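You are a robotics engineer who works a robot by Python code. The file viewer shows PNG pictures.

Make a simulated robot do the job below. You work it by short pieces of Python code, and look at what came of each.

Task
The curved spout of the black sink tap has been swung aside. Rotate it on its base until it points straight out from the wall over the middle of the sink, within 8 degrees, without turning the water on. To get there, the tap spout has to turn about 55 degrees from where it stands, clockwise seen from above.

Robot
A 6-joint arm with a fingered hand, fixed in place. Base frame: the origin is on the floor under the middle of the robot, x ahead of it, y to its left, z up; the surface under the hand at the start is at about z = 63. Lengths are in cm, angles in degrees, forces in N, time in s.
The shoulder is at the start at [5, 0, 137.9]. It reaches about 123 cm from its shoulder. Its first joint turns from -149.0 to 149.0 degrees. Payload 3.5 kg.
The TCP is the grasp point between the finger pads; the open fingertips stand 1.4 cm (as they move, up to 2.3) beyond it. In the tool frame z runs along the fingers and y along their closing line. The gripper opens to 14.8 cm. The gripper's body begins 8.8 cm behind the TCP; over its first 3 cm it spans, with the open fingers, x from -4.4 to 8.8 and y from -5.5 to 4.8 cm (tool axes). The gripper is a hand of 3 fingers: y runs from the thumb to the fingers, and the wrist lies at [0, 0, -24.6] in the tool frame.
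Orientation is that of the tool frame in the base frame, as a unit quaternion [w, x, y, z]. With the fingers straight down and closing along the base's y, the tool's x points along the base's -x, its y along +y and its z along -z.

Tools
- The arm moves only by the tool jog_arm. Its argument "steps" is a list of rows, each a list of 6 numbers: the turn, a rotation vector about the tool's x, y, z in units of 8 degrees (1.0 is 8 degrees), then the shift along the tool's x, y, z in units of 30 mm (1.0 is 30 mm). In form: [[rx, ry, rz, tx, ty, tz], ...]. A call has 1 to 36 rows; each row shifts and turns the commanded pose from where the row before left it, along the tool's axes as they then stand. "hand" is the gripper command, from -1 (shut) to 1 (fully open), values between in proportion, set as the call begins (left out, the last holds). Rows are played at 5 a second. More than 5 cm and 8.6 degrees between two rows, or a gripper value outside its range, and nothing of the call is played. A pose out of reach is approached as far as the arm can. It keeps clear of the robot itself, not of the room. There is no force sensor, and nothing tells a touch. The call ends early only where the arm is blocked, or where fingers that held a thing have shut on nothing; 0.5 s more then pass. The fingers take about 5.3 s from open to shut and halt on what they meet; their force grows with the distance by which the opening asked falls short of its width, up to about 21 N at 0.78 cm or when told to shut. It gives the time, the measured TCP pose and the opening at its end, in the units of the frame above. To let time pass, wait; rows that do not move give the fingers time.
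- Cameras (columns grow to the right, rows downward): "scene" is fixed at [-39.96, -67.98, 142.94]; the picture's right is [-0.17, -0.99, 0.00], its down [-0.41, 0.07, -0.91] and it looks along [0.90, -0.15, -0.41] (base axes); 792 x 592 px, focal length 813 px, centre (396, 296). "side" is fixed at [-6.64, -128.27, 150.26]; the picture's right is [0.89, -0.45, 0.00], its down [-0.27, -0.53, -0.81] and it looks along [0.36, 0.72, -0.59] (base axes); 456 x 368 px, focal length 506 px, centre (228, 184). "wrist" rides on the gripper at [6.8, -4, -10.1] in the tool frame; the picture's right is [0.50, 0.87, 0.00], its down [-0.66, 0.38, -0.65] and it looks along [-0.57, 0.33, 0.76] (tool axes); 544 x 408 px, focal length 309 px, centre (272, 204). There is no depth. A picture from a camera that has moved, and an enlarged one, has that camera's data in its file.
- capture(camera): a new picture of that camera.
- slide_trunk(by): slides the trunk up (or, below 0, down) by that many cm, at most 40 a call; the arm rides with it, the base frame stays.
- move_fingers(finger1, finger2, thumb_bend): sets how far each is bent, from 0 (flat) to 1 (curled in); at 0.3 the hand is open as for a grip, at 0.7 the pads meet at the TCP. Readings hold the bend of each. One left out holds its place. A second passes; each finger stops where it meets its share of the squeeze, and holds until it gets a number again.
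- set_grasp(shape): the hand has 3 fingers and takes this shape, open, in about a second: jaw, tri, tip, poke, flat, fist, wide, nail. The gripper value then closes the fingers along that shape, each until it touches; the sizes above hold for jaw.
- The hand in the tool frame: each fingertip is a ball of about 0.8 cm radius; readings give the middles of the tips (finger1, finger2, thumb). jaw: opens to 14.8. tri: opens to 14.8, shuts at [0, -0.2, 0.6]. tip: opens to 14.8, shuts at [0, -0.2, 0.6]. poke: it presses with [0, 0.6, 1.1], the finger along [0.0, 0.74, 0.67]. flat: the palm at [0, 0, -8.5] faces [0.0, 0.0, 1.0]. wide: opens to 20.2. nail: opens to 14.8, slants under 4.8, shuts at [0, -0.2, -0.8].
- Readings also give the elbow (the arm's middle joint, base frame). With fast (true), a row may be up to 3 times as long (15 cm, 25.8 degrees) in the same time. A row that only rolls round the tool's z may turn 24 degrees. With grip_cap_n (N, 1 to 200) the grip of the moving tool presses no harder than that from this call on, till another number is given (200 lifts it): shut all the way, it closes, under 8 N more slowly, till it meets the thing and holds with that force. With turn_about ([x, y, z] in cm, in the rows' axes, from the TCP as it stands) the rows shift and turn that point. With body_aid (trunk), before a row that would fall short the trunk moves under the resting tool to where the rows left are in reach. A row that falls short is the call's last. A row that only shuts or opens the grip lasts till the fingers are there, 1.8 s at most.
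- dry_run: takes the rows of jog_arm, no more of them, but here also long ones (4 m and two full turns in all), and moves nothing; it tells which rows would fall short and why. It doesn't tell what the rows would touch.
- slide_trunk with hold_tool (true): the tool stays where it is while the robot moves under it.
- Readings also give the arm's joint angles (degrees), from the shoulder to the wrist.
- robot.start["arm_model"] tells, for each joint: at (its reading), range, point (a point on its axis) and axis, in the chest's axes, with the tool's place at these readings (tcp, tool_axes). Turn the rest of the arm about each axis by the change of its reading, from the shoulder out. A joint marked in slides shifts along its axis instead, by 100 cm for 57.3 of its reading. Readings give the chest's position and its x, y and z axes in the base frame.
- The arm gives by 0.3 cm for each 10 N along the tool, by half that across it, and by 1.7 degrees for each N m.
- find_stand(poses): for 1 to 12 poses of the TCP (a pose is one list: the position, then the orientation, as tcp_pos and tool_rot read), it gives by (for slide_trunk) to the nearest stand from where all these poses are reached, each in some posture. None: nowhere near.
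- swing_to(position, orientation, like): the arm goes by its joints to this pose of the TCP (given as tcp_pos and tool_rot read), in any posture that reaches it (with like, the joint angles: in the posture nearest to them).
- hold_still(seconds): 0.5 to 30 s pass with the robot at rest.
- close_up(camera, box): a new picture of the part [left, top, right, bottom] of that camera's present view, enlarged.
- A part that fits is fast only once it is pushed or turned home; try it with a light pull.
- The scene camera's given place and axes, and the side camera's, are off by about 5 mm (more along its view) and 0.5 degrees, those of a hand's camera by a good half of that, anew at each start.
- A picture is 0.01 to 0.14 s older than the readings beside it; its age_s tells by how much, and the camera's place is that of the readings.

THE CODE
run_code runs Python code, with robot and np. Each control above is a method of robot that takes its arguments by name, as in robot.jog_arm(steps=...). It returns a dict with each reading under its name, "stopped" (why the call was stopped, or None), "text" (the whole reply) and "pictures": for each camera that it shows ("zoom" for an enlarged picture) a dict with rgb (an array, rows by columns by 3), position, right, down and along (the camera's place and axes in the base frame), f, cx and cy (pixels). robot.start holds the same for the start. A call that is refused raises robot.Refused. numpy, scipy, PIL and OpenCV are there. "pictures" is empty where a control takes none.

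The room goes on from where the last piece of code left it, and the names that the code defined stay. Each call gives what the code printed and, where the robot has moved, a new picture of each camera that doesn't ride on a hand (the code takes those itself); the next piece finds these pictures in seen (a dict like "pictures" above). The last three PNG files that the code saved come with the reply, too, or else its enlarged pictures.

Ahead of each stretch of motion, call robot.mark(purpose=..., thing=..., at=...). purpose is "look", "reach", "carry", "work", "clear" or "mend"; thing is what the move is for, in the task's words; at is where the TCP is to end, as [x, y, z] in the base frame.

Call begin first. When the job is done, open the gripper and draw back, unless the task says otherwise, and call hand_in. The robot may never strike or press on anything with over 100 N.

Request:
begin()

```text
The code runs in /workdir/runs/start0.
t: 0.0
tcp_pos: [26.49, -58.1, 113.36]
tool_rot: [0.001, 0.0, 1.0, 0.0]
finger_gap: 14.79
shape: jaw
bend: [0.3, 0.3, 0.3]
fingertips: [[7.13, 4.14, 0.59], [-7.12, 4.12, 0.57], [0.05, -8.19, 0.66]]
joint angles: [69.8, 0.0, 5.1, 5.1, 0.0, -90.0, -159.7]
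elbow: [22.98, -48.74, 137.74]
trunk travel left (down, up): [-89.4, 7.6]
chest position: [0.05, -0.05, 137.8]
chest axes: [[1.0, 0.0, 0.0], [0.0, 1.0, 0.0001], [0.0, -0.0001, 1.0]]
at 0 s; pictures: scene, side
```

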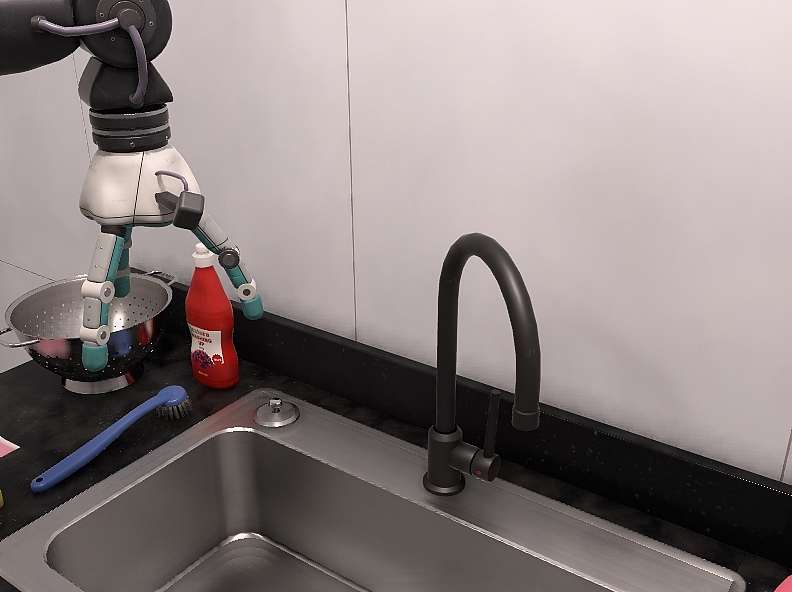

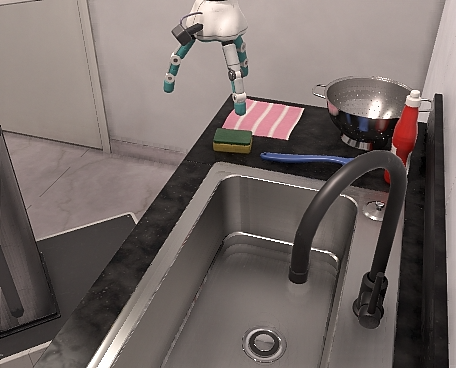

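```python
from PIL import Image
print(robot.start.keys())
print(robot.start['arm_model'])
P=robot.start['pictures']
for k,v in P.items():
    print(k,{a:b for a,b in v.items() if a!='rgb'})
z1=robot.close_up(camera='scene',box=[380,210,600,520])
z2=robot.close_up(camera='side',box=[270,130,440,340])
w=robot.capture(camera='wrist')
print(z1['pictures'].keys(),w['pictures'].keys())
for n,z in (('z1',z1),('z2',z2),('w',w)):
    for k,v in z['pictures'].items():
        print(n,k,v['rgb'].shape,{a:b for a,b in v.items() if a!='rgb'})
        Image.fromarray(v['rgb']).save(n+'.png')
```

```text
dict_keys(['stopped', 'text', 't', 'tcp_pos', 'tool_rot', 'finger_gap', 'shape', 'bend', 'fingertips', 'joint angles', 'elbow', 'trunk travel left (down, up)', 'chest position', 'chest axes', 'pictures', 'arm_model'])
{'at': [69.75, 0.0, 5.13, 5.13, -0.01, -90.0, -159.75], 'range': [[-147.0, 147.0], [0.0, 0.0], [0.0, 16.0], [0.0, 16.0], [-164.0, 164.0], [-115.0, 115.0], [-172.0, 172.0]], 'point': [[5.0, 0.01, -10.99], [5.0, 0.01, 0.01], [19.18, -38.42, 0.01], [22.97, -48.69, 0.01], [22.97, -48.69, 0.01], [26.43, -58.08, 0.01], [26.43, -58.08, -6.49]], 'axis': [[0.0, -0.0001, -1.0], [0.0, 0.0, 0.0], [0.3461, -0.9382, 0.0001], [0.3461, -0.9382, 0.0001], [0.3461, -0.9382, 0.0001], [-0.9382, -0.3461, 0.0001], [-0.0001, 0.0, -1.0]], 'slides': [False, False, True, True, False, False, False], 'tcp': [26.43, -58.08, -24.56], 'tool_axes': [[-1.0, 0.0001, 0.0001], [0.0001, 1.0, 0.0], [-0.0001, 0.0, -1.0]]}
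scene {'position': array([-39.96, -67.98, 142.94]), 'right': array([-0.1658, -0.9862,  0.    ]), 'down': array([-0.4078,  0.0686, -0.9105]), 'along': array([ 0.8979, -0.1509, -0.4135]), 'f': 813.3, 'cx': 396.0, 'cy': 296.0, 'age_s': 0.128}
wrist {'position': array([ 19.71, -62.12, 123.5 ]), 'right': array([-5.001e-01,  8.660e-01, -3.000e-04]), 'down': array([0.6555, 0.3788, 0.6533]), 'along': array([ 0.5659,  0.3265, -0.7571]), 'f': 309.3, 'cx': 272.0, 'cy': 204.0, 'age_s': 0.134}
side {'position': array([  -6.64, -128.27,  150.26]), 'right': array([ 0.8917, -0.4527,  0.    ]), 'down': array([-0.2678, -0.5274, -0.8063]), 'along': array([ 0.365 ,  0.719 , -0.5915]), 'f': 505.5, 'cx': 228.0, 'cy': 184.0, 'age_s': 0.12}
dict_keys(['zoom']) dict_keys(['wrist'])
z1 zoom (592, 792, 3) {'position': array([-39.96, -67.98, 142.94]), 'right': array([-0.1658, -0.9862,  0.    ]), 'down': array([-0.4078,  0.0686, -0.9105]), 'along': array([ 0.8979, -0.1509, -0.4135]), 'f': 1553.1, 'cx': 216.5, 'cy': 164.2, 'age_s': 0.128}
z2 zoom (368, 456, 3) {'position': array([  -6.64, -128.27,  150.26]), 'right': array([ 0.8917, -0.4527,  0.    ]), 'down': array([-0.2678, -0.5274, -0.8063]), 'along': array([ 0.365 ,  0.719 , -0.5915]), 'f': 885.9, 'cx': 56.5, 'cy': 94.6, 'age_s': 0.12}
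w wrist (408, 544, 3) {'position': array([ 19.71, -62.12, 123.5 ]), 'right': array([-5.001e-01,  8.660e-01, -3.000e-04]), 'down': array([0.6555, 0.3788, 0.6533]), 'along': array([ 0.5659,  0.3265, -0.7571]), 'f': 309.3, 'cx': 272.0, 'cy': 204.0, 'age_s': 0.134}
at 0 s; pictures: z1.png, z2.png, w.png
```

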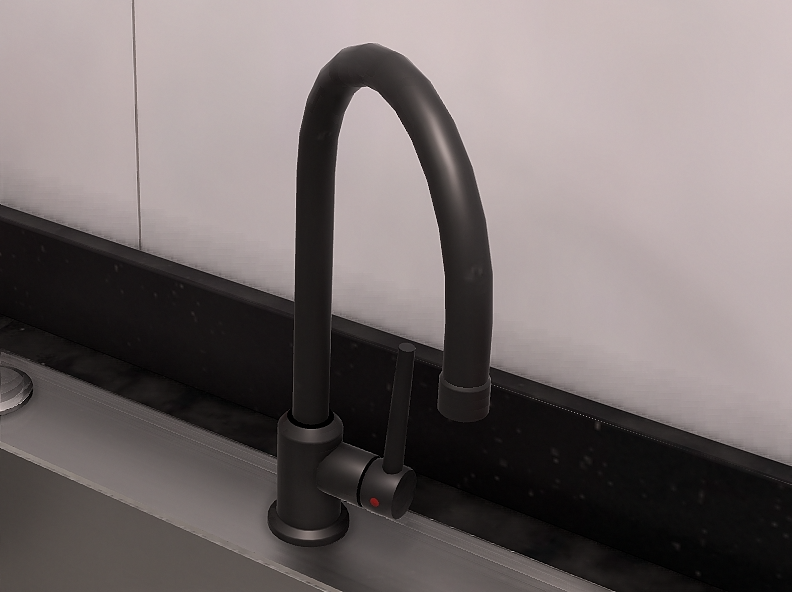

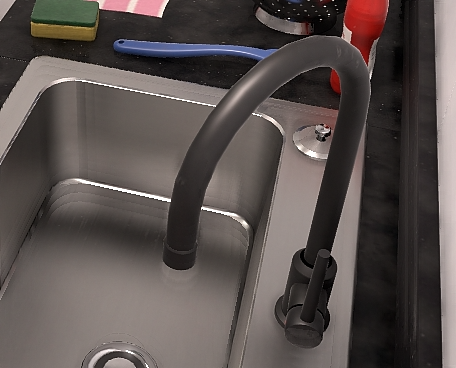

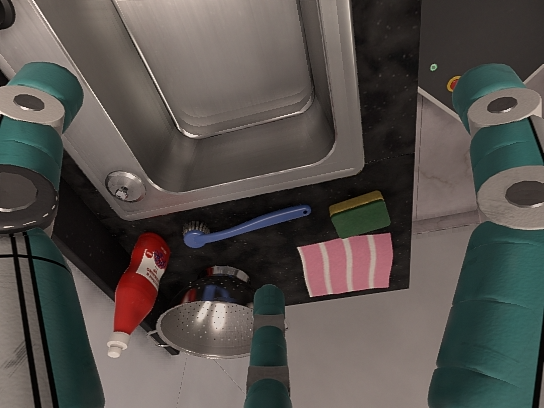

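```python
def ray(c,u,v):
    d=c['along']+c['right']*(u-c['cx'])/c['f']+c['down']*(v-c['cy'])/c['f']
    return np.array(c['position']),d/np.linalg.norm(d)
def tri(*obs):
    A=np.zeros((3,3));b=np.zeros(3);R=[]
    for c,u,v in obs:
        p,d=ray(c,u,v);M=np.eye(3)-np.outer(d,d);A+=M;b+=M@p;R.append((p,M))
    x=np.linalg.solve(A,b)
    return x.round(2),[round(float(np.linalg.norm(M@(x-p))),2) for p,M in R]
def proj(c,X):
    d=np.array(X)-c['position'];z=d@c['along']
    return np.stack([c['cx']+c['f']*(d@c['right'])/z,c['cy']+c['f']*(d@c['down'])/z],-1)
def onz(c,u,v,z):
    p,d=ray(c,u,v);return (p+d*(z-p[2])/d[2]).round(2)
Z1=z1['pictures']['zoom'];Z2=z2['pictures']['zoom'];W0=w['pictures']['wrist'];S=P['scene'];D=P['side']
print('outlet',tri((Z1,464,408),(Z2,179,260)))
print('lever top',tri((Z1,407,347),(Z2,324,254)))
print('base',tri((Z1,308,522),(Z2,301,312)))
print('plug',tri((S,276,404),(Z2,322,131),(W0,122,191)))
print('bottle top',tri((S,203,246),(D,415,92),(W0,114,352)))
print('brush end',tri((S,37,486),(Z2,119,45),(W0,305,210)))
for n,cam,box in (('a','scene',[0,360,320,592]),('b','side',[80,140,456,368]),('c','scene',[400,360,792,592])):
    z=robot.close_up(camera=cam,box=box)['pictures']['zoom'];globals()['Z'+n]=z
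    Image.fromarray(z['rgb']).save(n+'.png')
```

```text
outlet (array([ 22.67, -90.85, 100.11]), [0.3, 0.3])
lever top (array([ 36.74, -92.16,  95.2 ]), [0.37, 0.37])
base (array([ 41.26, -87.38,  79.94]), [0.63, 0.63])
plug (array([ 60.54, -67.58,  82.03]), [0.82, 0.56, 0.43])
bottle top (array([ 73.12, -58.82, 102.01]), [1.02, 0.5, 0.58])
brush end (array([ 49.95, -37.06,  79.81]), [0.97, 0.72, 0.52])
at 0 s; pictures: a.png, b.png, c.png
```

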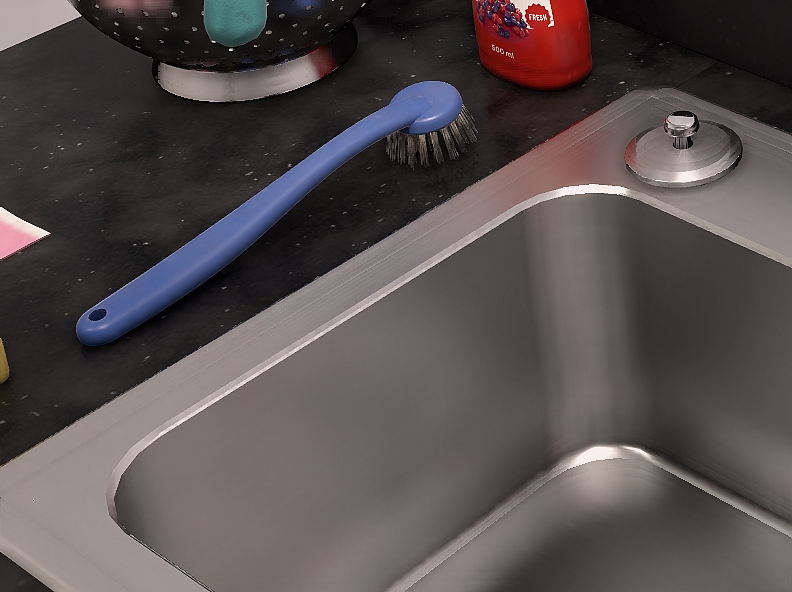

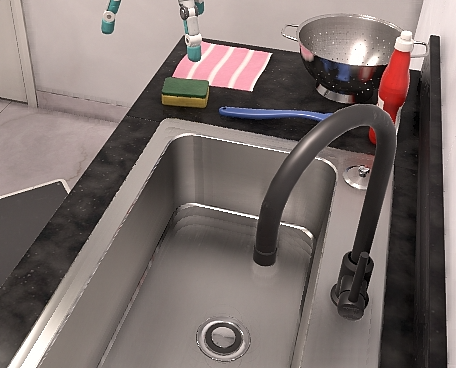

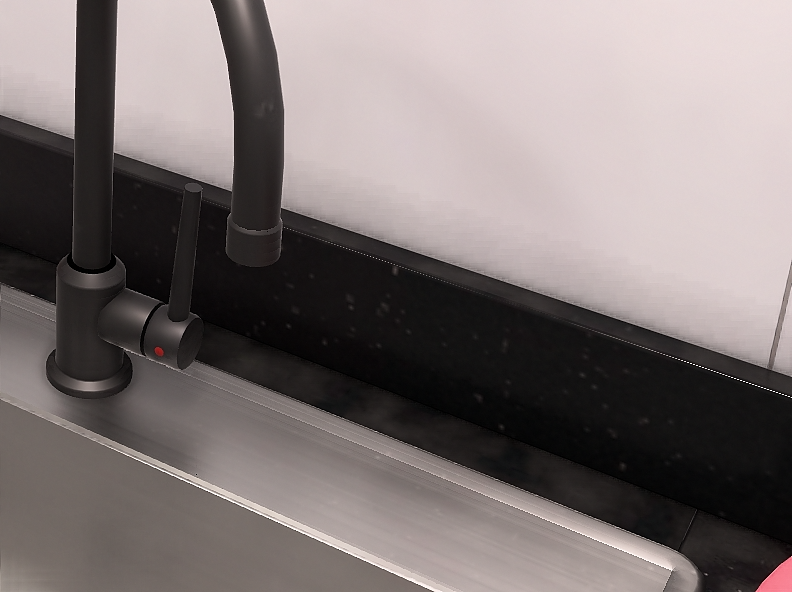

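```python
import cv2
def rect(c,z,x0=-10,x1=90,y0=-130,y1=-20,s=7):
    xs=np.arange(x0,x1,1/s);ys=np.arange(y1,y0,-1/s)
    X,Y=np.meshgrid(xs,ys);uv=proj(c,np.stack([X,Y,X*0+z],-1)).astype(np.float32)
    return cv2.remap(c['rgb'],uv[...,0],uv[...,1],cv2.INTER_LINEAR)
for n,c in (('rs',S),('rd',D),('rw',W0)):
    Image.fromarray(rect(c,79.7)).save(n+'.png')
def ang(c,a,b,z=79.7):
    A=onz(c,*a,z);B=onz(c,*b,z);d=B-A;print(A,B,round(np.degrees(np.arctan2(d[1],d[0])),1))
ang(Zc,(430,590),(0,396))
ang(Zc,(792,398),(300,228),87)
ang(Za,(530,203),(160,433))
ang(Zb,(380,360),(392,200))
ang(Zb,(0,310),(183,40))
ang(W0,(420,0),(409,288))
ang(W0,(135,219),(355,174))
```

```text
[  20.05 -101.05   79.7 ] [ 39.29 -81.79  79.7 ] 45.0
[  22.96 -121.89   87.  ] [  43.33 -101.56   87.  ] 44.9
[ 56.23 -58.94  79.7 ] [ 39.84 -42.56  79.7 ] 135.0
[ 38.76 -97.13  79.7 ] [ 62.44 -73.57  79.7 ] 44.9
[ -3.86 -66.36  79.7 ] [58.07 -2.78 79.7 ] 45.8
[ 15.81 -44.02  79.7 ] [59.17 -0.71 79.7 ] 45.0
[ 69.18 -64.46  79.7 ] [ 39.36 -34.25  79.7 ] 134.6
at 0 s; pictures: rs.png, rd.png, rw.png
```

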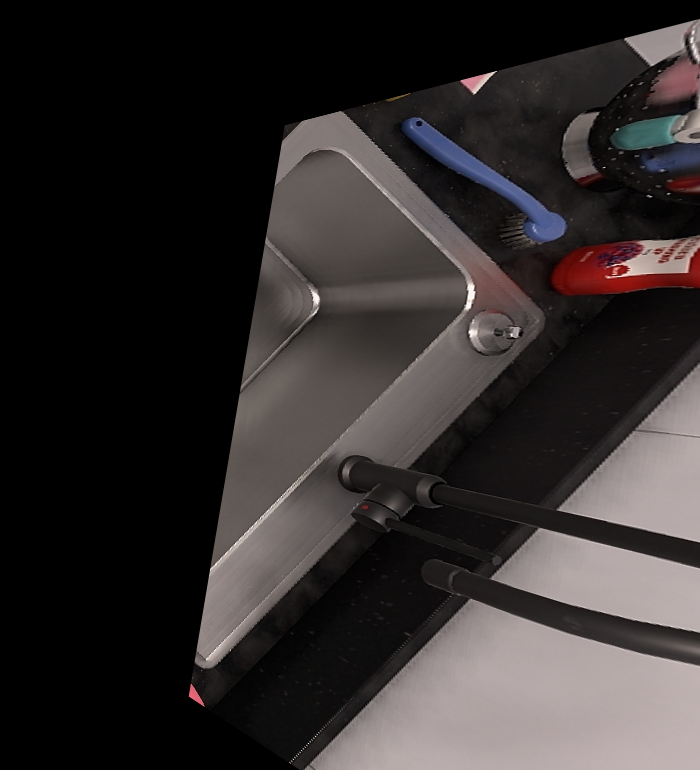

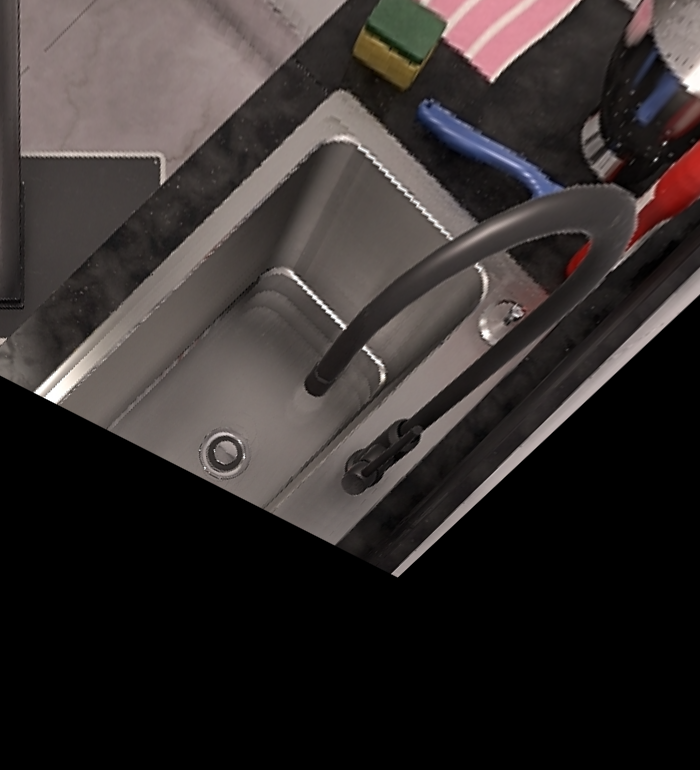

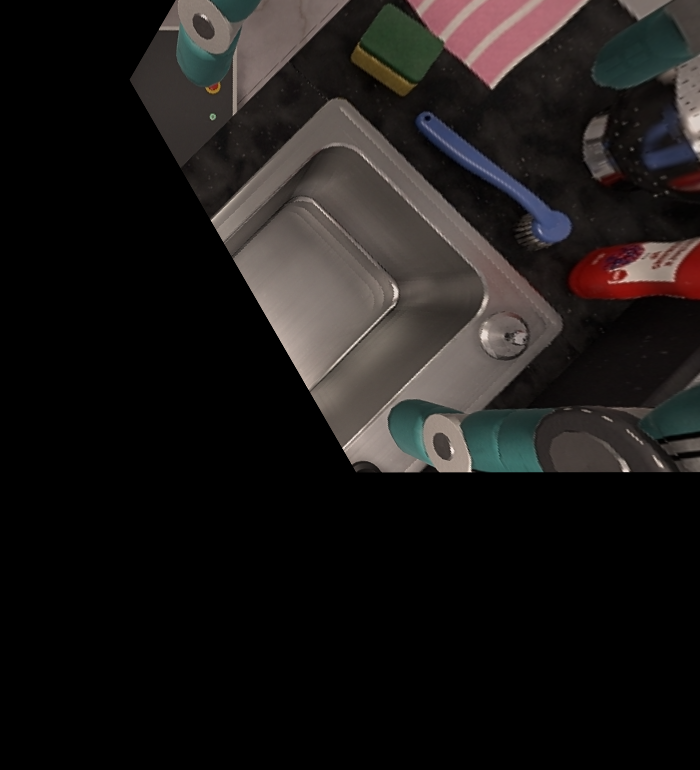

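```python
from scipy.spatial.transform import Rotation as Ro
def q2R(q): return Ro.from_quat([q[1],q[2],q[3],q[0]]).as_matrix()
def R2q(R):
    q=Ro.from_matrix(R).as_quat();return [q[3],q[0],q[1],q[2]]
st=robot.start
R0=q2R(st['tool_rot']);p0=np.array(st['tcp_pos'])
tips=p0+np.array(st['fingertips'])@R0.T
def draw(c,pts,name,col=(0,255,0),gam=1.0):
    im=((c['rgb']/255.)**gam*255).astype(np.uint8).copy()
    for u,v in proj(c,pts):
        if abs(u)<5000 and abs(v)<5000: cv2.circle(im,(int(round(u)),int(round(v))),2,col,-1)
    Image.fromarray(im).save(name)
H1=robot.close_up(camera='scene',box=[60,230,280,395])['pictures']['zoom']
H2=robot.close_up(camera='side',box=[150,30,270,127])['pictures']['zoom']
draw(H1,tips,'h1.png');draw(H2,tips,'h2.png');draw(W0,tips,'h3.png')
```

```text
at 0 s; pictures: h1.png, h2.png, h3.png
```

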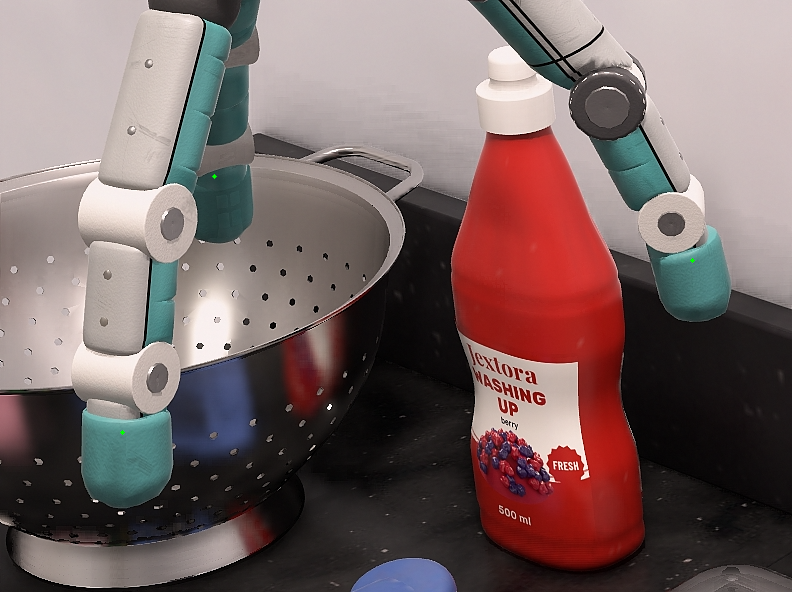

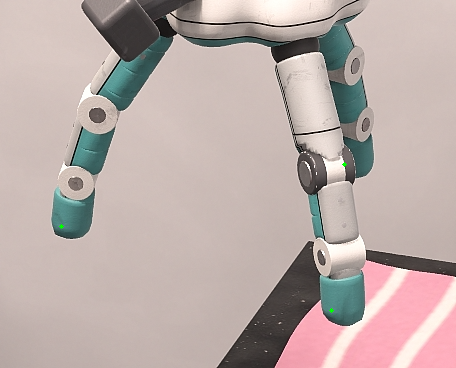

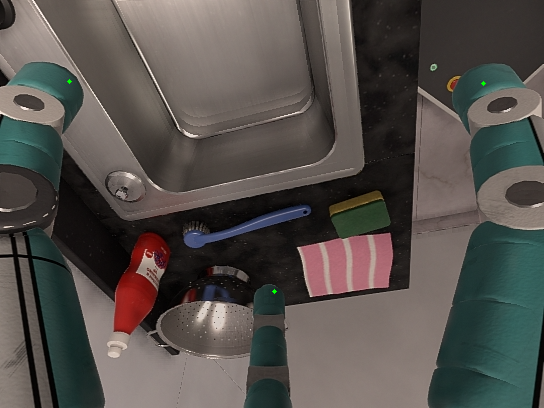

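```python
from scipy.optimize import least_squares
def corr(c,x):
    R=Ro.from_rotvec(np.radians(x[3:6])).as_matrix();o=dict(c)
    o['position']=c['position']+x[:3]
    for k in('right','down','along'):o[k]=R@c[k]
    return o
obs={'f1':[(0,H1,128,474,6),(1,H2,72,220,4),(2,W0,485,92,8)],
'f2':[(0,H1,222,214,6),(1,H2,355,160,5),(2,W0,269,297,4)],
'th':[(0,H1,692,291,6),(1,H2,343,304,4),(2,W0,55,92,8)],
'plug':[(0,Za,681,120,3),(1,Z2,323,129,2),(2,W0,121,192,1.5)],
'bot':[(0,H1,512,54,4),(1,Zb,406,34,1.5),(2,W0,113,354,1.5)],
'hole':[(0,Za,97,314,2),(1,Z2,120,43,2),(2,W0,305,210,1.5)],
'cloth':[(0,Za,50,234,2),(1,Zb,252,90,1.5),(2,W0,297,247,1)],
'lever':[(0,Z1,407,347,2),(1,Z2,324,254,1.5)],
'outlet':[(0,Z1,464,408,3),(1,Z2,179,260,2.5)],
'collar':[(0,Z1,311,418,3),(1,Z2,317,260,3)]}
names=list(obs)
X0=np.array([tri(*[(c,u,v) for _,c,u,v,_ in obs[n]])[0] for n in names])
def res(x):
    C=x[:18].reshape(3,6);X=x[18:].reshape(-1,3);r=[]
    for i,n in enumerate(names):
        for k,c,u,v,s in obs[n]: r+=list((proj(corr(c,C[k]),X[i])-[u,v])/s)
    r+=list(((X[:3]-tips)/0.3).ravel())
    r+=list((C/np.array([[.6]*3+[.45]*3,[.6]*3+[.45]*3,[.3]*3+[.28]*3])).ravel())
    return np.array(r)
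sol=least_squares(res,np.r_[np.zeros(18),X0.ravel()])
C=sol.x[:18].reshape(3,6);print(C.round(2),sol.cost)
for n,x in zip(names,sol.x[18:].reshape(-1,3)):print(n,x.round(2))
# arch fit on silhouette points
e1=[(294,390),(296,280),(297,180),(303,115),(322,70),(345,48),(371,43),(400,54),(430,84),(461,140),(484,210),(493,290),(490,360),(444,360),(444,290),(437,220),(420,160),(398,116),(365,86),(345,115),(337,160),(333,280),(330,390)]
e2=[(306,240),(320,180),(334,120),(340,90),(325,66),(295,76),(262,101),(230,143),(207,188),(197,235),(166,235),(176,180),(205,120),(240,79),(280,47),(320,35),(355,47),(370,85),(362,130),(348,180),(333,240)]
def arch(m,n=200):
    ax,ay,th,R,zc,rt=m[:6];u=np.array([np.cos(np.radians(th)),np.sin(np.radians(th)),0]);b=np.array([ax,ay,0]);ez=np.array([0,0,1.])
    a=np.linspace(0,np.pi,n)[:,None]
    return np.vstack([b+ez*np.linspace(86,zc,n)[:,None],b+u*R*(1-np.cos(a))+ez*(zc+R*np.sin(a)),b+2*R*u+ez*np.linspace(zc,100.5,n//3)[:,None]])
def edge_res(m,c,E):
    A=arch(m);r=[]
    for u,v in E:
        p,d=ray(c,u,v);r.append(np.linalg.norm(np.cross(A-p,d),axis=1).min()-m[5])
    return r
s2=least_squares(lambda m:edge_res(m,corr(Z1,C[0]),e1)+edge_res(m,corr(Z2,C[1]),e2),[41,-87.4,190,9.5,106,1.3])
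M=s2.x;print(M.round(2),np.std(s2.fun))
draw(corr(Z1,C[0]),arch(M,30),'h1.png');draw(corr(Z2,C[1]),arch(M,30),'h2.png')
```

```text
[[-0.13  0.11  0.56  0.28 -0.34 -0.28]
 [-0.1   0.2  -0.   -0.17 -0.02  0.22]
 [-0.11  0.07 -0.31  0.03  0.08  0.12]] 4.935978656780597
f1 [ 19.41 -53.97 112.77]
f2 [ 33.63 -54.11 112.84]
th [ 26.54 -66.3  112.82]
plug [ 59.87 -67.59  83.19]
bot [ 72.14 -58.96 102.77]
hole [ 48.67 -38.17  81.94]
cloth [ 58.72 -33.32  80.59]
lever [ 36.23 -92.24  96.03]
outlet [ 22.36 -90.93 100.79]
collar [ 40.99 -87.65  88.56]
[ 40.7  -87.59 190.07   9.29 105.88   1.13] 0.03854270595213051
at 0 s; pictures: h1.png, h2.png
```

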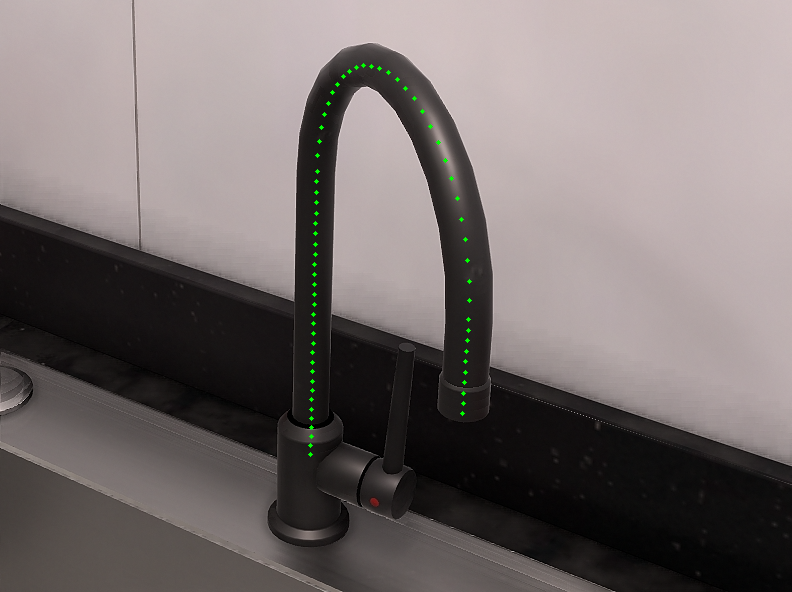

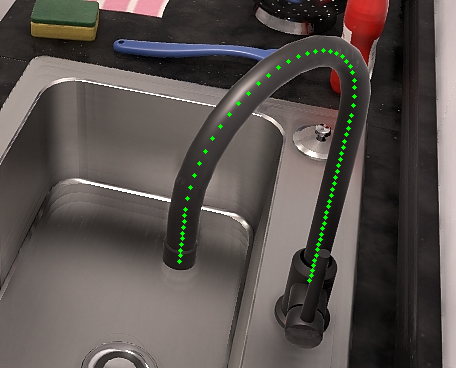

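```python
ez=np.array([0,0,1.])
def grasp_pose(m,th,phi,back=0,off=(0,-0.6,0.6)):
    u=np.array([np.cos(np.radians(th)),np.sin(np.radians(th)),0]);s,c=np.sin(np.radians(phi)),np.cos(np.radians(phi))
    g=np.array([m[0],m[1],m[4]])+u*m[3]*(1+s)+ez*m[3]*c
    z=-(s*u+c*ez);x=c*u-s*ez;R=np.c_[x,np.cross(z,x),z]
    return g-R@np.array(off)-z*back,R
def rows(p,R,poses):
    out=[]
    for q,Q in poses:
        out.append(list(np.degrees(Ro.from_matrix(R.T@Q).as_rotvec())/8)+list(R.T@(q-p)/3));p,R=q,Q
    return [[float(a) for a in r] for r in out]
def ease(n):
    t=np.arange(1,n+1)/n;return 0.4*t+0.6*(3*t*t-2*t**3)
def line(p,R,q,Q,n):
    rv=Ro.from_matrix(R.T@Q).as_rotvec()
    return [(p+(q-p)*t,R@Ro.from_rotvec(rv*t).as_matrix()) for t in ease(n)]
A=arch(M)
for phi in (32,35,40):
    pre=grasp_pose(M,M[2],phi,5.5);g=grasp_pose(M,M[2],phi)
    L1=line(p0,R0,*pre,13)
    path=L1+line(*pre,*g,3)+[grasp_pose(M,t,phi) for t in np.linspace(M[2],135,9)[1:]]+[grasp_pose(M,135,phi,b) for b in (3,6,9)]
    cl=min(np.linalg.norm(A-(p+R@np.array(t)),axis=1).min()-M[5]-1 for p,R in L1 for t in ([0,-8.2,.6],[0,-5,1.5],[4.3,2.5,1.5],[-4.3,2.5,1.5],[7.1,4.1,.6],[-7.1,4.1,.6]))
    print(phi,pre[0].round(1),g[0].round(1),'clear',cl.round(1))
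    print(robot.dry_run(steps=rows(p0,R0,path))['text'])
```

```text
32 [ 23.4 -90.1 118.9] [ 26.3 -89.5 114.3] clear 1.1
would fall short: row 1, 2, 3, 4, 5, 6, 7, 8, 9, 10, 11, 12, 13, 14, 15, 16, 19, 20, 22, 23, 24, 25, 26, 27 (row 1: the arm can't take that pose from this posture; short by 0.6 cm and 1.0 degrees; the last pose is in reach with the trunk moved by 5.0 cm; with body_aid the robot looks for a place from which the rows are in reach)
fingertips at the last pose, as now bent (base frame): [[26.3, -66.6, 117.6], [34.8, -75.1, 125.1], [21.9, -79.5, 121.4]]
35 [ 22.8 -90.2 118.5] [ 25.9 -89.6 114. ] clear 1.0
would fall short: row 2, 3, 4, 5, 6, 7, 8, 9, 10, 11, 12, 13, 14, 15, 16, 19, 20, 22, 23, 24, 25, 26, 27 (row 2: the arm can't take that pose from this posture; short by 2.0 cm and 2.0 degrees; no clear posture reaches the last pose from here; with body_aid the robot looks for a place from which the rows are in reach)
fingertips at the last pose, as now bent (base frame): [[25.9, -66.2, 116.8], [34.1, -74.4, 124.9], [21.3, -79.0, 120.9]]
40 [ 21.7 -90.4 117.7] [ 25.2 -89.7 113.4] clear 1.0
would fall short: row 2, 4, 6, 8, 9, 10, 11, 12, 14, 15, 16, 19, 20, 22, 23, 24, 25, 26, 27 (row 2: the arm can't take that pose from this posture; short by 2.0 cm and 2.0 degrees; no clear posture reaches the last pose from here; with body_aid the robot looks for a place from which the rows are in reach)
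fingertips at the last pose, as now bent (base frame): [[25.2, -65.5, 115.3], [33.0, -73.2, 124.4], [20.4, -78.1, 119.9]]
at 0 s; pictures: scene, side
```

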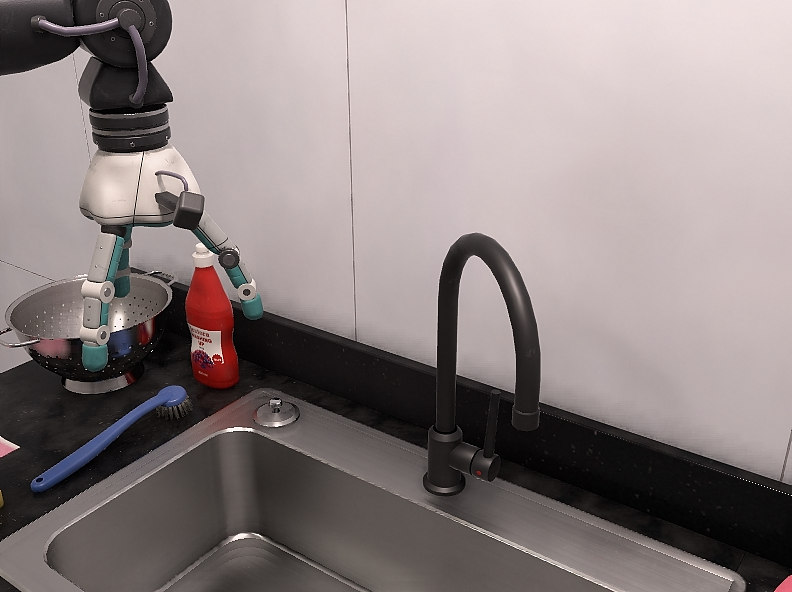

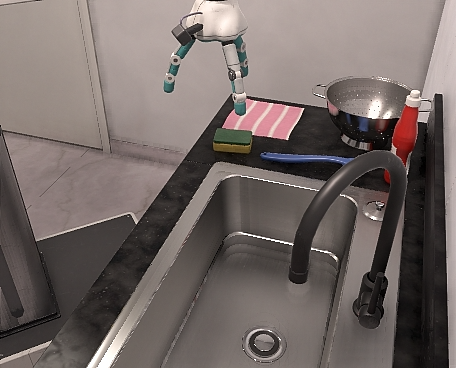

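```python
am=st['arm_model']
def fk(q,dz=0):
    p=np.array(am['tcp']);R=np.array(am['tool_axes']).T
    for i in reversed(range(7)):
        a=np.array(am['axis'][i]);d=q[i]-am['at'][i];c=np.array(am['point'][i])
        if am['slides'][i]:p=p+a*d*100/57.3
        else:
            Q=Ro.from_rotvec(a*np.radians(d)).as_matrix();p=c+Q@(p-c);R=Q@R
    return p+np.array(st['chest position'])+ez*dz,R
def ik(p,R,x0):
    def f(x):
        a,B=fk([x[0],0,x[1],x[1],x[2],x[3],x[4]],x[5]);return np.r_[a-p,np.degrees(Ro.from_matrix(B.T@R).as_rotvec())]
    return least_squares(f,x0).x
xs0=np.array([69.75,5.13,0,-90,-159.75,0])
x=xs0
for i,(p,R) in enumerate(path):
    x=ik(p,R,x);print(i+1,x.round(1))
for name,r in (('up',[[0,0,0,0,0,-.3]]*8),('down',[[0,0,0,0,0,.3]]*12),('down fast',[[0,0,0,0,0,1]]*5),('out',[[0,0,0,0,-1,0]]*10),('out slow',[[0,0,0,0,-.4,0]]*25),('roll',[[0,0,1,0,0,0]]*22),('tilt',[[0,-.5,0,0,0,0]]*8)):
    print(name,robot.dry_run(steps=r)['text'].split('\n')[0])
```

```text
1 [  71.     5.4    1.7  -89.6 -161.4    0.3]
2 [  72.6    5.8    4.   -89.1 -163.6    0.5]
3 [  74.6    6.4    6.9  -88.8 -166.4    0.7]
4 [  76.7    7.1   10.4  -88.7 -169.3    0.8]
5 [  78.9    7.9   14.1  -88.9 -172.4    0.9]
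6 [  80.9    8.7   18.1  -89.4 -175.4    0.8]
7 [  82.8    9.6   22.1  -90.2 -178.2    0.7]
8 [  84.5   10.6   26.   -91.2 -180.6    0.4]
9 [ 8.600e+01  1.150e+01  2.960e+01 -9.230e+01 -1.827e+02  1.000e-01]
10 [  87.2   12.3   32.9  -93.5 -184.4   -0.3]
11 [  88.2   13.    35.8  -94.5 -185.7   -0.7]
12 [  88.9   13.6   38.   -95.4 -186.6   -1.1]
13 [  89.3   14.1   39.6  -96.  -187.2   -1.3]
14 [  88.7   14.    39.7  -95.6 -186.7   -2.5]
15 [  87.8   14.    39.7  -95.  -186.    -4.3]
16 [  87.2   13.9   39.8  -94.6 -185.5   -5.5]
17 [  87.3   12.8   40.   -90.3 -180.3   -5.5]
18 [  87.1   11.8   39.8  -85.8 -174.9   -5.5]
19 [  86.6   10.7   39.1  -81.  -169.2   -5.5]
20 [  85.7    9.7   37.9  -76.2 -163.    -5.5]
21 [  84.4    8.7   36.   -71.3 -156.2   -5.5]
22 [  82.7    7.8   33.3  -66.4 -148.6   -5.5]
23 [  80.5    7.    29.5  -61.7 -140.    -5.5]
24 [  78.     6.4   24.5  -57.4 -130.2   -5.5]
25 [  78.9    5.9   25.1  -57.7 -131.2   -3.2]
26 [  79.9    5.5   25.6  -58.2 -132.3   -0.9]
27 [  80.9    5.    26.2  -58.6 -133.4    1.4]
up would fall short: row 1, 2, 3, 4, 5, 6, 7, 8 (row 1: the arm can't take that pose from this posture; short by 0.9 cm and 0.0 degrees; no clear posture reaches the last pose from here; with body_aid the robot looks for a place from which the rows are in reach)
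down would fall short: row 1, 2, 3, 4, 5, 6, 7, 8, 9, 10, 11, 12 (row 1: the arm can't take that pose from this posture; short by 0.9 cm and 0.0 degrees; no clear posture reaches the last pose from here; with body_aid the robot looks for a place from which the rows are in reach)
down fast would fall short: row 1, 2, 3, 4, 5 (row 1: the arm can't take that pose from this posture; short by 2.9 cm and 0.0 degrees; the last pose is in reach with the trunk moved by -15.0 cm; with body_aid the robot looks for a place from which the rows are in reach)
out every row is in reach
out slow every row is in reach
roll every row is in reach
tilt would fall short: row 3, 8 (row 3: the arm can't take that pose from this posture; short by 0.2 cm and 4.0 degrees; no clear posture reaches the last pose from here; it does with the tool turned by [0.0, 30.0, 0.0] degrees about the base axes; with body_aid the robot looks for a place from which the rows are in reach)
at 0 s; pictures: scene, side
```

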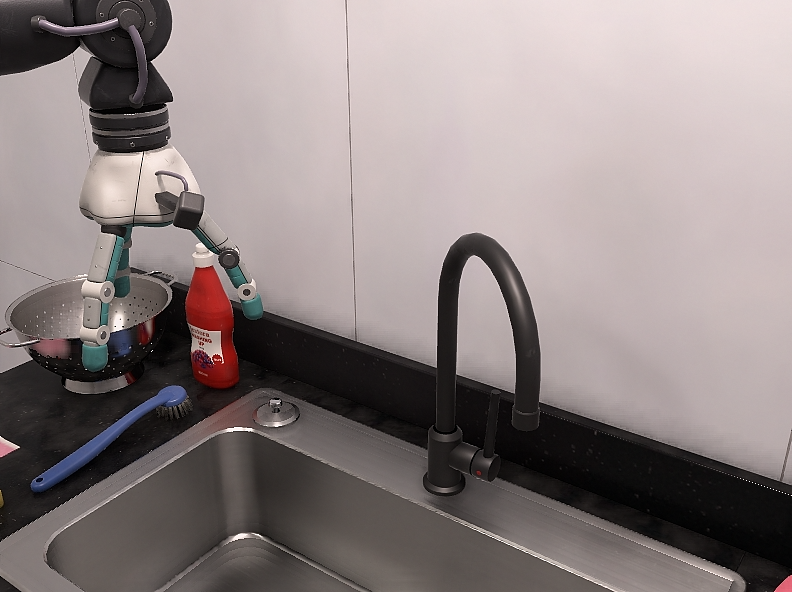

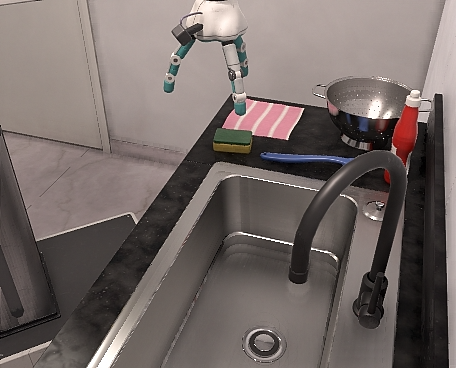

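```python
LW=24.57
Rn=np.diag([-1.,1,-1]);pn=np.array([26.48,-58.12,113.28]);zw=pn[2]+LW
PHI=np.degrees(np.arccos((zw-M[4])/(LW+M[3]+0.6)));print(PHI)
def uv(th):
    t=np.radians(th);return np.array([np.cos(t),np.sin(t),0]),np.array([-np.sin(t),np.cos(t),0])
def gp(m,th,out=0,lat=0.65,phi=None):
    phi=PHI if phi is None else phi
    u,v=uv(th);s,c=np.sin(np.radians(phi)),np.cos(np.radians(phi))
    z=-(s*u+c*ez);x=-(c*u-s*ez);R=np.c_[x,np.cross(z,x),z]
    p=np.array([m[0],m[1],0])+u*(m[3]+(m[3]+0.6)*s+out)+R[:,1]*lat;p[2]=zw-LW*c
    return p,R
u,v=uv(M[2])
pre=gp(M,M[2],8.5,1.4);print(pre)
B=[pn,pn+np.array([-5,-10,0]),pre[0]+u*6-v*3,pre[0]]
L1=[]
for t in ease(27):
    R=Ro.from_rotvec(v*np.radians(PHI)*t).as_matrix()@Ro.from_rotvec(ez*np.radians(M[2]-360)*t).as_matrix()@Rn
    p=(1-t)**3*B[0]+3*t*(1-t)**2*B[1]+3*t*t*(1-t)*B[2]+t**3*B[3];p[2]=zw+LW*R[2,2];L1.append((p,R))
def tp(r,z):return np.array([[r*.866,r/2,z],[-r*.866,r/2,z],[0,-r,z]])
def clear(L,T):return [round(float(min(np.linalg.norm(A-(p+R@t),axis=1).min() for t in T)-M[5]-1),1) for p,R in L]
L2=[gp(M,M[2],8.5*(1-t),1.4-.75*t) for t in ease(6)]
print(clear(L1+L2,tp(6,1.3)))
path=L1+L2
r=np.array(rows(pn,Rn,path));print((np.linalg.norm(r[:,:3],axis=1)*8).max(),(np.linalg.norm(r[:,3:],axis=1)*3).round(1))
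print(robot.dry_run(steps=r.tolist())['text'])
p2=L1[2::3]+L2[-1:]+[gp(M,t) for t in np.linspace(M[2],133,12)[1:]]+[gp(M,135,o) for o in(4,8,12,16)]
print(robot.dry_run(steps=rows(pn,Rn,p2))['text'])
x=xs0
np.set_printoptions(suppress=True)
for p,R in p2:
    x=ik(p,R,x);print(p.round(1),x.round(1))
```

```text
21.880752280694608
(array([ 19.80881891, -92.72676828, 115.04998591]), array([[ 9.13667539e-01,  1.74842674e-01,  3.66935509e-01],
       [ 1.62247271e-01, -9.84596384e-01,  6.51596804e-02],
       [ 3.72676068e-01, -6.93889390e-18, -9.27961502e-01]]))
[23.2, 22.7, 22.0, 21.2, 20.3, 19.4, 18.4, 17.4, 16.5, 14.0, 11.4, 8.9, 6.4, 4.4, 3.0, 2.7, 3.4, 4.4, 3.3, 1.8, 0.9, 0.8, 1.2, 1.7, 2.3, 2.7, 3.1, 2.7, 2.3, 2.0, 1.8, 1.7, 1.6]
8.246661300919023 [0.6 0.8 1.  1.2 1.4 1.5 1.7 1.9 2.  2.1 2.2 2.2 2.2 2.1 2.  1.9 1.8 1.6
 1.4 1.2 1.  0.8 0.7 0.6 0.5 0.4 0.3 0.9 1.5 1.8 1.8 1.5 0.9]
every row is in reach
fingertips at the last pose, as now bent (base frame): [[35.4, -93.3, 117.2], [22.5, -95.6, 111.9], [26.8, -82.4, 114.6]]
would fall short: row 10, 11 (row 10: the arm is stretched; short by 2.1 cm and 0.0 degrees; another posture of the arm reaches the last pose; with body_aid the robot looks for a place from which the rows are in reach)
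fingertips at the last pose, as now bent (base frame): [[21.6, -75.2, 117.2], [12.2, -65.9, 111.9], [25.6, -61.8, 114.5]]
[ 25.5 -60.2 113.3] [  71.8    5.6    1.4  -89.8 -150.8    0. ]
[ 23.8 -63.9 113.3] [  74.9    6.4    3.6  -89.7 -137.     0. ]
[ 21.8 -69.2 113.4] [  78.6    7.7    6.3  -89.8 -119.5    0. ]
[ 19.7 -75.3 113.6] [ 81.9   9.4   9.4 -90.3 -99.2   0. ]
[ 18.2 -81.5 113.9] [ 84.5  11.1  12.5 -91.  -77.2   0. ]
[ 17.4 -86.7 114.2] [ 86.1  12.6  15.5 -91.7 -55.1   0. ]
[ 17.7 -90.2 114.5] [ 86.8  13.7  18.1 -92.2 -34.5   0. ]
[ 18.7 -92.1 114.8] [ 86.8  14.2  20.3 -92.4 -17.5   0. ]
[ 19.8 -92.7 115. ] [ 86.5  14.5  21.7 -92.4  -6.1   0. ]
[ 28.  -90.5 115. ] [ 81.4  14.1  21.9 -90.5  -1.3   0. ]
[ 27.8 -89.3 115. ] [ 81.4  13.5  21.8 -88.6   3.5   0. ]
[ 27.7 -88.2 115. ] [ 81.3  12.9  21.6 -86.6   8.4   0. ]
[ 27.7 -87.  115. ] [ 81.   12.4  21.2 -84.7  13.4   0. ]
[ 27.8 -85.8 115. ] [ 80.7  11.8  20.7 -82.7  18.7   0. ]
[ 28.1 -84.7 115. ] [ 80.2  11.3  19.9 -80.7  24.    0. ]
[ 28.4 -83.5 115. ] [ 79.6  10.8  18.9 -78.8  29.6   0. ]
[ 28.8 -82.4 115. ] [ 78.8  10.3  17.7 -76.9  35.4   0. ]
[ 29.3 -81.4 115. ] [ 77.9   9.8  16.2 -75.1  41.4   0. ]
[ 29.9 -80.4 115. ] [ 76.8   9.4  14.5 -73.5  47.7   0. ]
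[ 30.6 -79.4 115. ] [ 75.7   9.1  12.6 -72.   54.1   0. ]
[ 31.4 -78.6 115. ] [ 74.4   8.8  10.5 -70.7  60.8   0. ]
[ 28.2 -76.1 115. ] [ 76.5   7.9  11.8 -71.5  56.6   0. ]
[ 25.4 -73.2 115. ] [ 78.2   6.9  12.4 -71.8  54.8   0. ]
[ 22.6 -70.4 115. ] [ 80.2   6.   13.  -72.3  52.8   0. ]
[ 19.8 -67.6 115. ] [ 82.3   5.   13.7 -72.8  50.6   0. ]
at 0 s; pictures: scene, side
```

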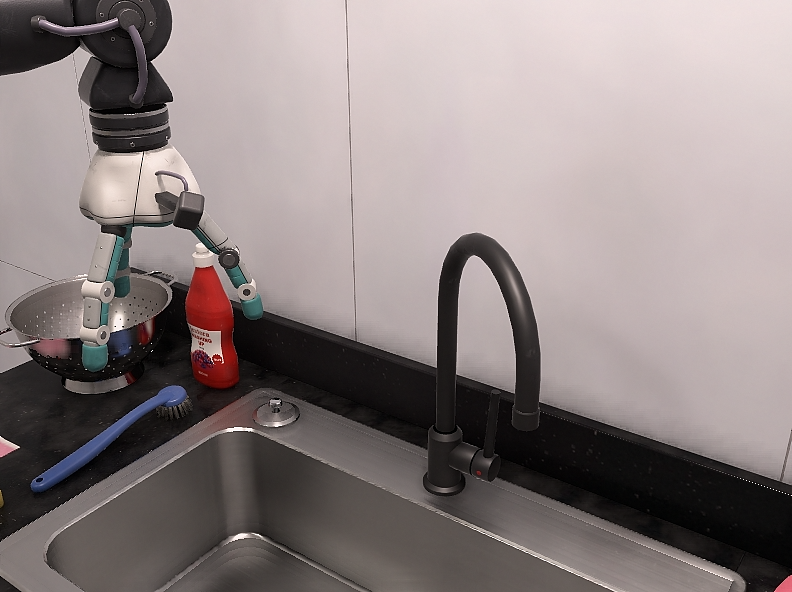

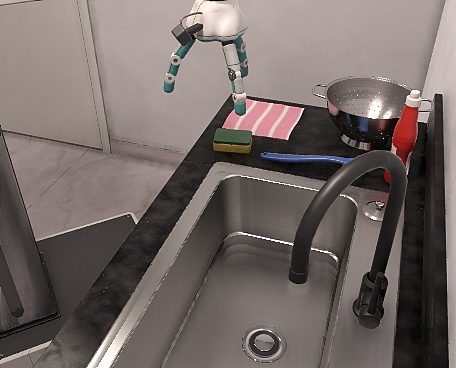

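```python
OUT=10.5
pre=gp(M,M[2],OUT,1.4)
B=[pn,pn+np.array([-6,-11,0]),pre[0]+u*5-v*4,pre[0]]
L1=[]
for t in ease(27):
    R=Ro.from_rotvec(v*np.radians(PHI)*t).as_matrix()@Ro.from_rotvec(ez*np.radians(M[2]-360)*t).as_matrix()@Rn
    p=(1-t)**3*B[0]+3*t*(1-t)**2*B[1]+3*t*t*(1-t)*B[2]+t**3*B[3];p[2]=zw+LW*R[2,2];L1.append((p,R))
L2=[gp(M,M[2],OUT*(1-t),1.4-.75*t) for t in ease(7)]
print(clear(L1+L2,tp(6,1.3)))
print(robot.dry_run(steps=rows(pn,Rn,L1+L2+[gp(M,187),gp(M,183)]))['text'])
p2=L1[::2]+L2+[gp(M,t) for t in np.linspace(M[2],133,12)[1:]]+[gp(M,135,o) for o in(4,8,12,16)]
print(len(p2),robot.dry_run(steps=rows(pn,Rn,p2))['text'])
```

```text
[23.2, 22.6, 21.9, 21.0, 20.1, 19.2, 18.2, 17.3, 16.4, 13.9, 11.3, 8.8, 6.6, 4.8, 3.8, 3.8, 4.5, 5.6, 4.0, 2.7, 2.0, 1.8, 2.1, 2.6, 3.1, 3.5, 3.8, 3.4, 2.8, 2.3, 1.9, 1.8, 1.6, 1.6]
every row is in reach
fingertips at the last pose, as now bent (base frame): [[34.7, -92.6, 117.2], [21.5, -93.3, 111.9], [27.5, -80.7, 114.6]]
36 every row is in reach
fingertips at the last pose, as now bent (base frame): [[21.6, -75.2, 117.2], [12.3, -65.9, 111.9], [25.6, -61.8, 114.5]]
at 0 s; pictures: scene, side
```

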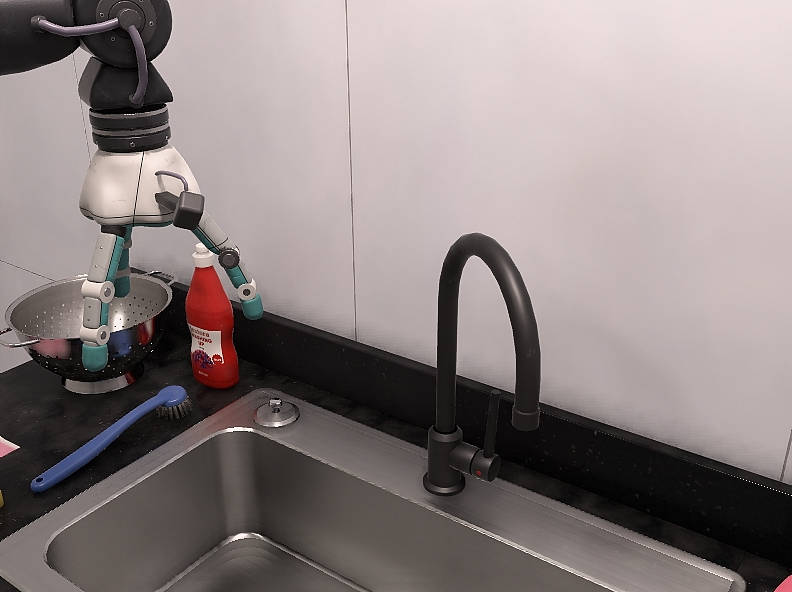

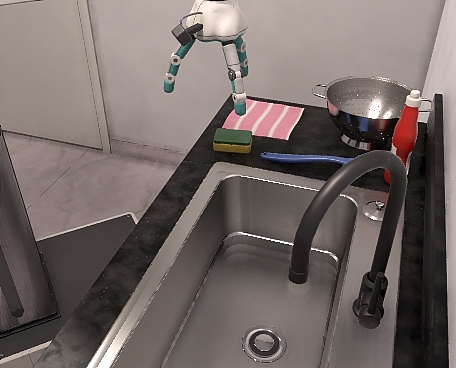

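```python
robot.mark(purpose='reach',thing='tap spout',at=pre[0].round(1).tolist())
r=robot.jog_arm(steps=rows(pn,Rn,L1),hand=0.4);print(r['text']);cur=L1[-1]
print(cur[0],R2q(cur[1]))
W1=robot.capture(camera='wrist')['pictures']['wrist']
draw(corr(W1,np.zeros(6)),arch(M,30),'h3.png')
```

```text
t: 5.9
tcp_pos: [17.75, -93.04, 115.12]
tool_rot: [-0.017, 0.978, 0.085, 0.189]
finger_gap: 10.15
shape: jaw
bend: [0.42, 0.42, 0.43]
fingertips: [[5.18, 3.01, 0.6], [-5.13, 3.03, 0.58], [0.0, -6.01, 0.58]]
joint angles: [87.7, 0.0, 14.5, 14.5, 21.6, -92.9, -7.0]
elbow: [8.58, -84.37, 138.11]
joints allow a turn about the tool's z of: [180.0, -160.0]
trunk travel left (down, up): [-89.4, 7.6]
chest position: [0.05, -0.06, 137.82]
chest axes: [[1.0, 0.0, 0.0], [0.0, 1.0, 0.0001], [0.0, -0.0001, 1.0]]
[ 17.83962615 -93.07645363 115.04998591] [np.float64(-0.01665573004704812), np.float64(0.978036991167604), np.float64(0.08616492734713063), np.float64(0.1890551132862681)]
at 6 s; pictures: scene, side, h3.png
```

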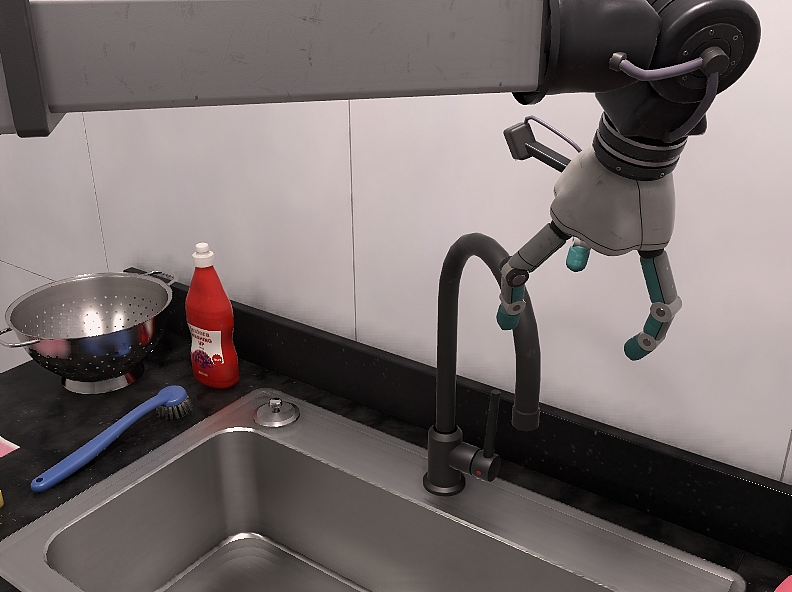

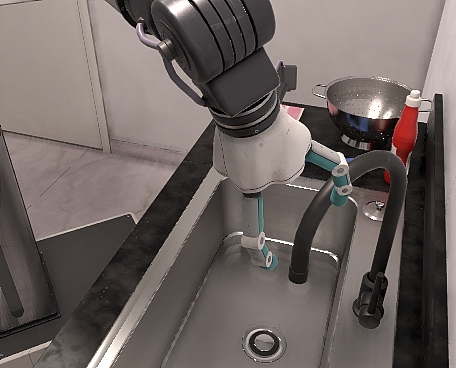

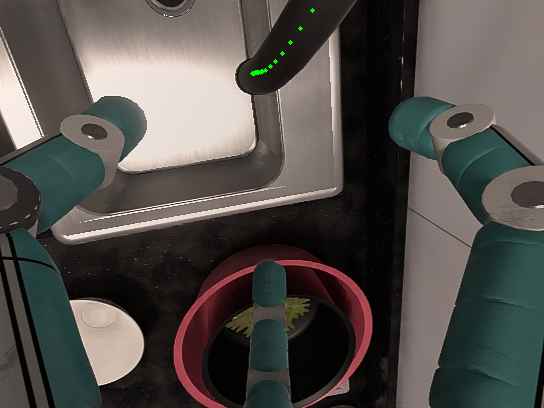

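```python
def gp(m,th,out=0,lat=0.65,dep=0.0):
    c=(zw-m[4])/(LW+m[3]+dep);s=np.sqrt(1-c*c)
    u,v=uv(th)
    z=-(s*u+c*ez);x=-(c*u-s*ez);R=np.c_[x,np.cross(z,x),z]
    p=np.array([m[0],m[1],0])+u*(m[3]+(m[3]+dep)*s+out)+R[:,1]*lat;p[2]=zw-LW*c
    return p,R
L2=[gp(M,M[2],OUT*(1-t),1.4-.75*t,0.6*(1-t)) for t in ease(8)]
print(clear(L2,tp(6,.6)))
d=robot.dry_run(steps=rows(*cur,L2));print(d['text'])
if 'every row' in d['text']:
    robot.mark(purpose='reach',thing='tap spout',at=L2[-1][0].round(1).tolist())
    r=robot.jog_arm(steps=rows(*cur,L2),hand=0.1);cur=L2[-1];print(r['text'])
    if not r['stopped']:
        r=robot.jog_arm(steps=[[0]*6]*2,hand=-1,grip_cap_n=14);print(r['text'])
    W2=robot.capture(camera='wrist')['pictures']['wrist']
    draw(W2,arch(M,30),'h3.png')
```

```text
[3.8, 3.2, 2.6, 2.2, 1.9, 1.7, 1.7, 1.6]
every row is in reach
fingertips at the last pose, as now bent (base frame): [[34.1, -92.4, 115.8], [24.6, -94.1, 112.4], [27.7, -84.4, 114.1]]
t: 7.9
tcp_pos: [28.58, -90.27, 114.64]
tool_rot: [-0.013, 0.982, 0.085, 0.167]
finger_gap: 8.09
shape: jaw
bend: [0.48, 0.48, 0.48]
fingertips: [[4.18, 2.51, 0.63], [-4.2, 2.52, 0.63], [0.06, -4.81, 0.65]]
joint angles: [80.3, 0.0, 14.0, 14.0, 19.2, -89.9, -0.3]
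elbow: [18.85, -81.82, 138.08]
joints allow a turn about the tool's z of: [170.0, -170.0]
trunk travel left (down, up): [-89.4, 7.6]
chest position: [0.06, -0.06, 137.82]
chest axes: [[1.0, 0.0, -0.0001], [0.0, 1.0, 0.0001], [0.0001, -0.0001, 1.0]]
t: 11.8
tcp_pos: [28.92, -90.25, 114.56]
tool_rot: [-0.014, 0.982, 0.085, 0.166]
finger_gap: 1.55
shape: jaw
bend: [0.7, 0.7, 0.61]
fingertips: [[0.47, 0.72, 0.69], [-0.64, 0.63, 0.57], [0.01, -2.52, 0.7]]
joint angles: [80.2, 0.0, 14.0, 14.0, 19.1, -89.9, -0.3]
elbow: [19.25, -81.69, 137.97]
joints allow a turn about the tool's z of: [170.0, -170.0]
trunk travel left (down, up): [-89.4, 7.6]
chest position: [0.03, -0.01, 137.83]
chest axes: [[1.0, 0.0002, -0.0003], [-0.0002, 1.0, 0.0008], [0.0003, -0.0008, 1.0]]
at 12 s; pictures: scene, side, h3.png
```

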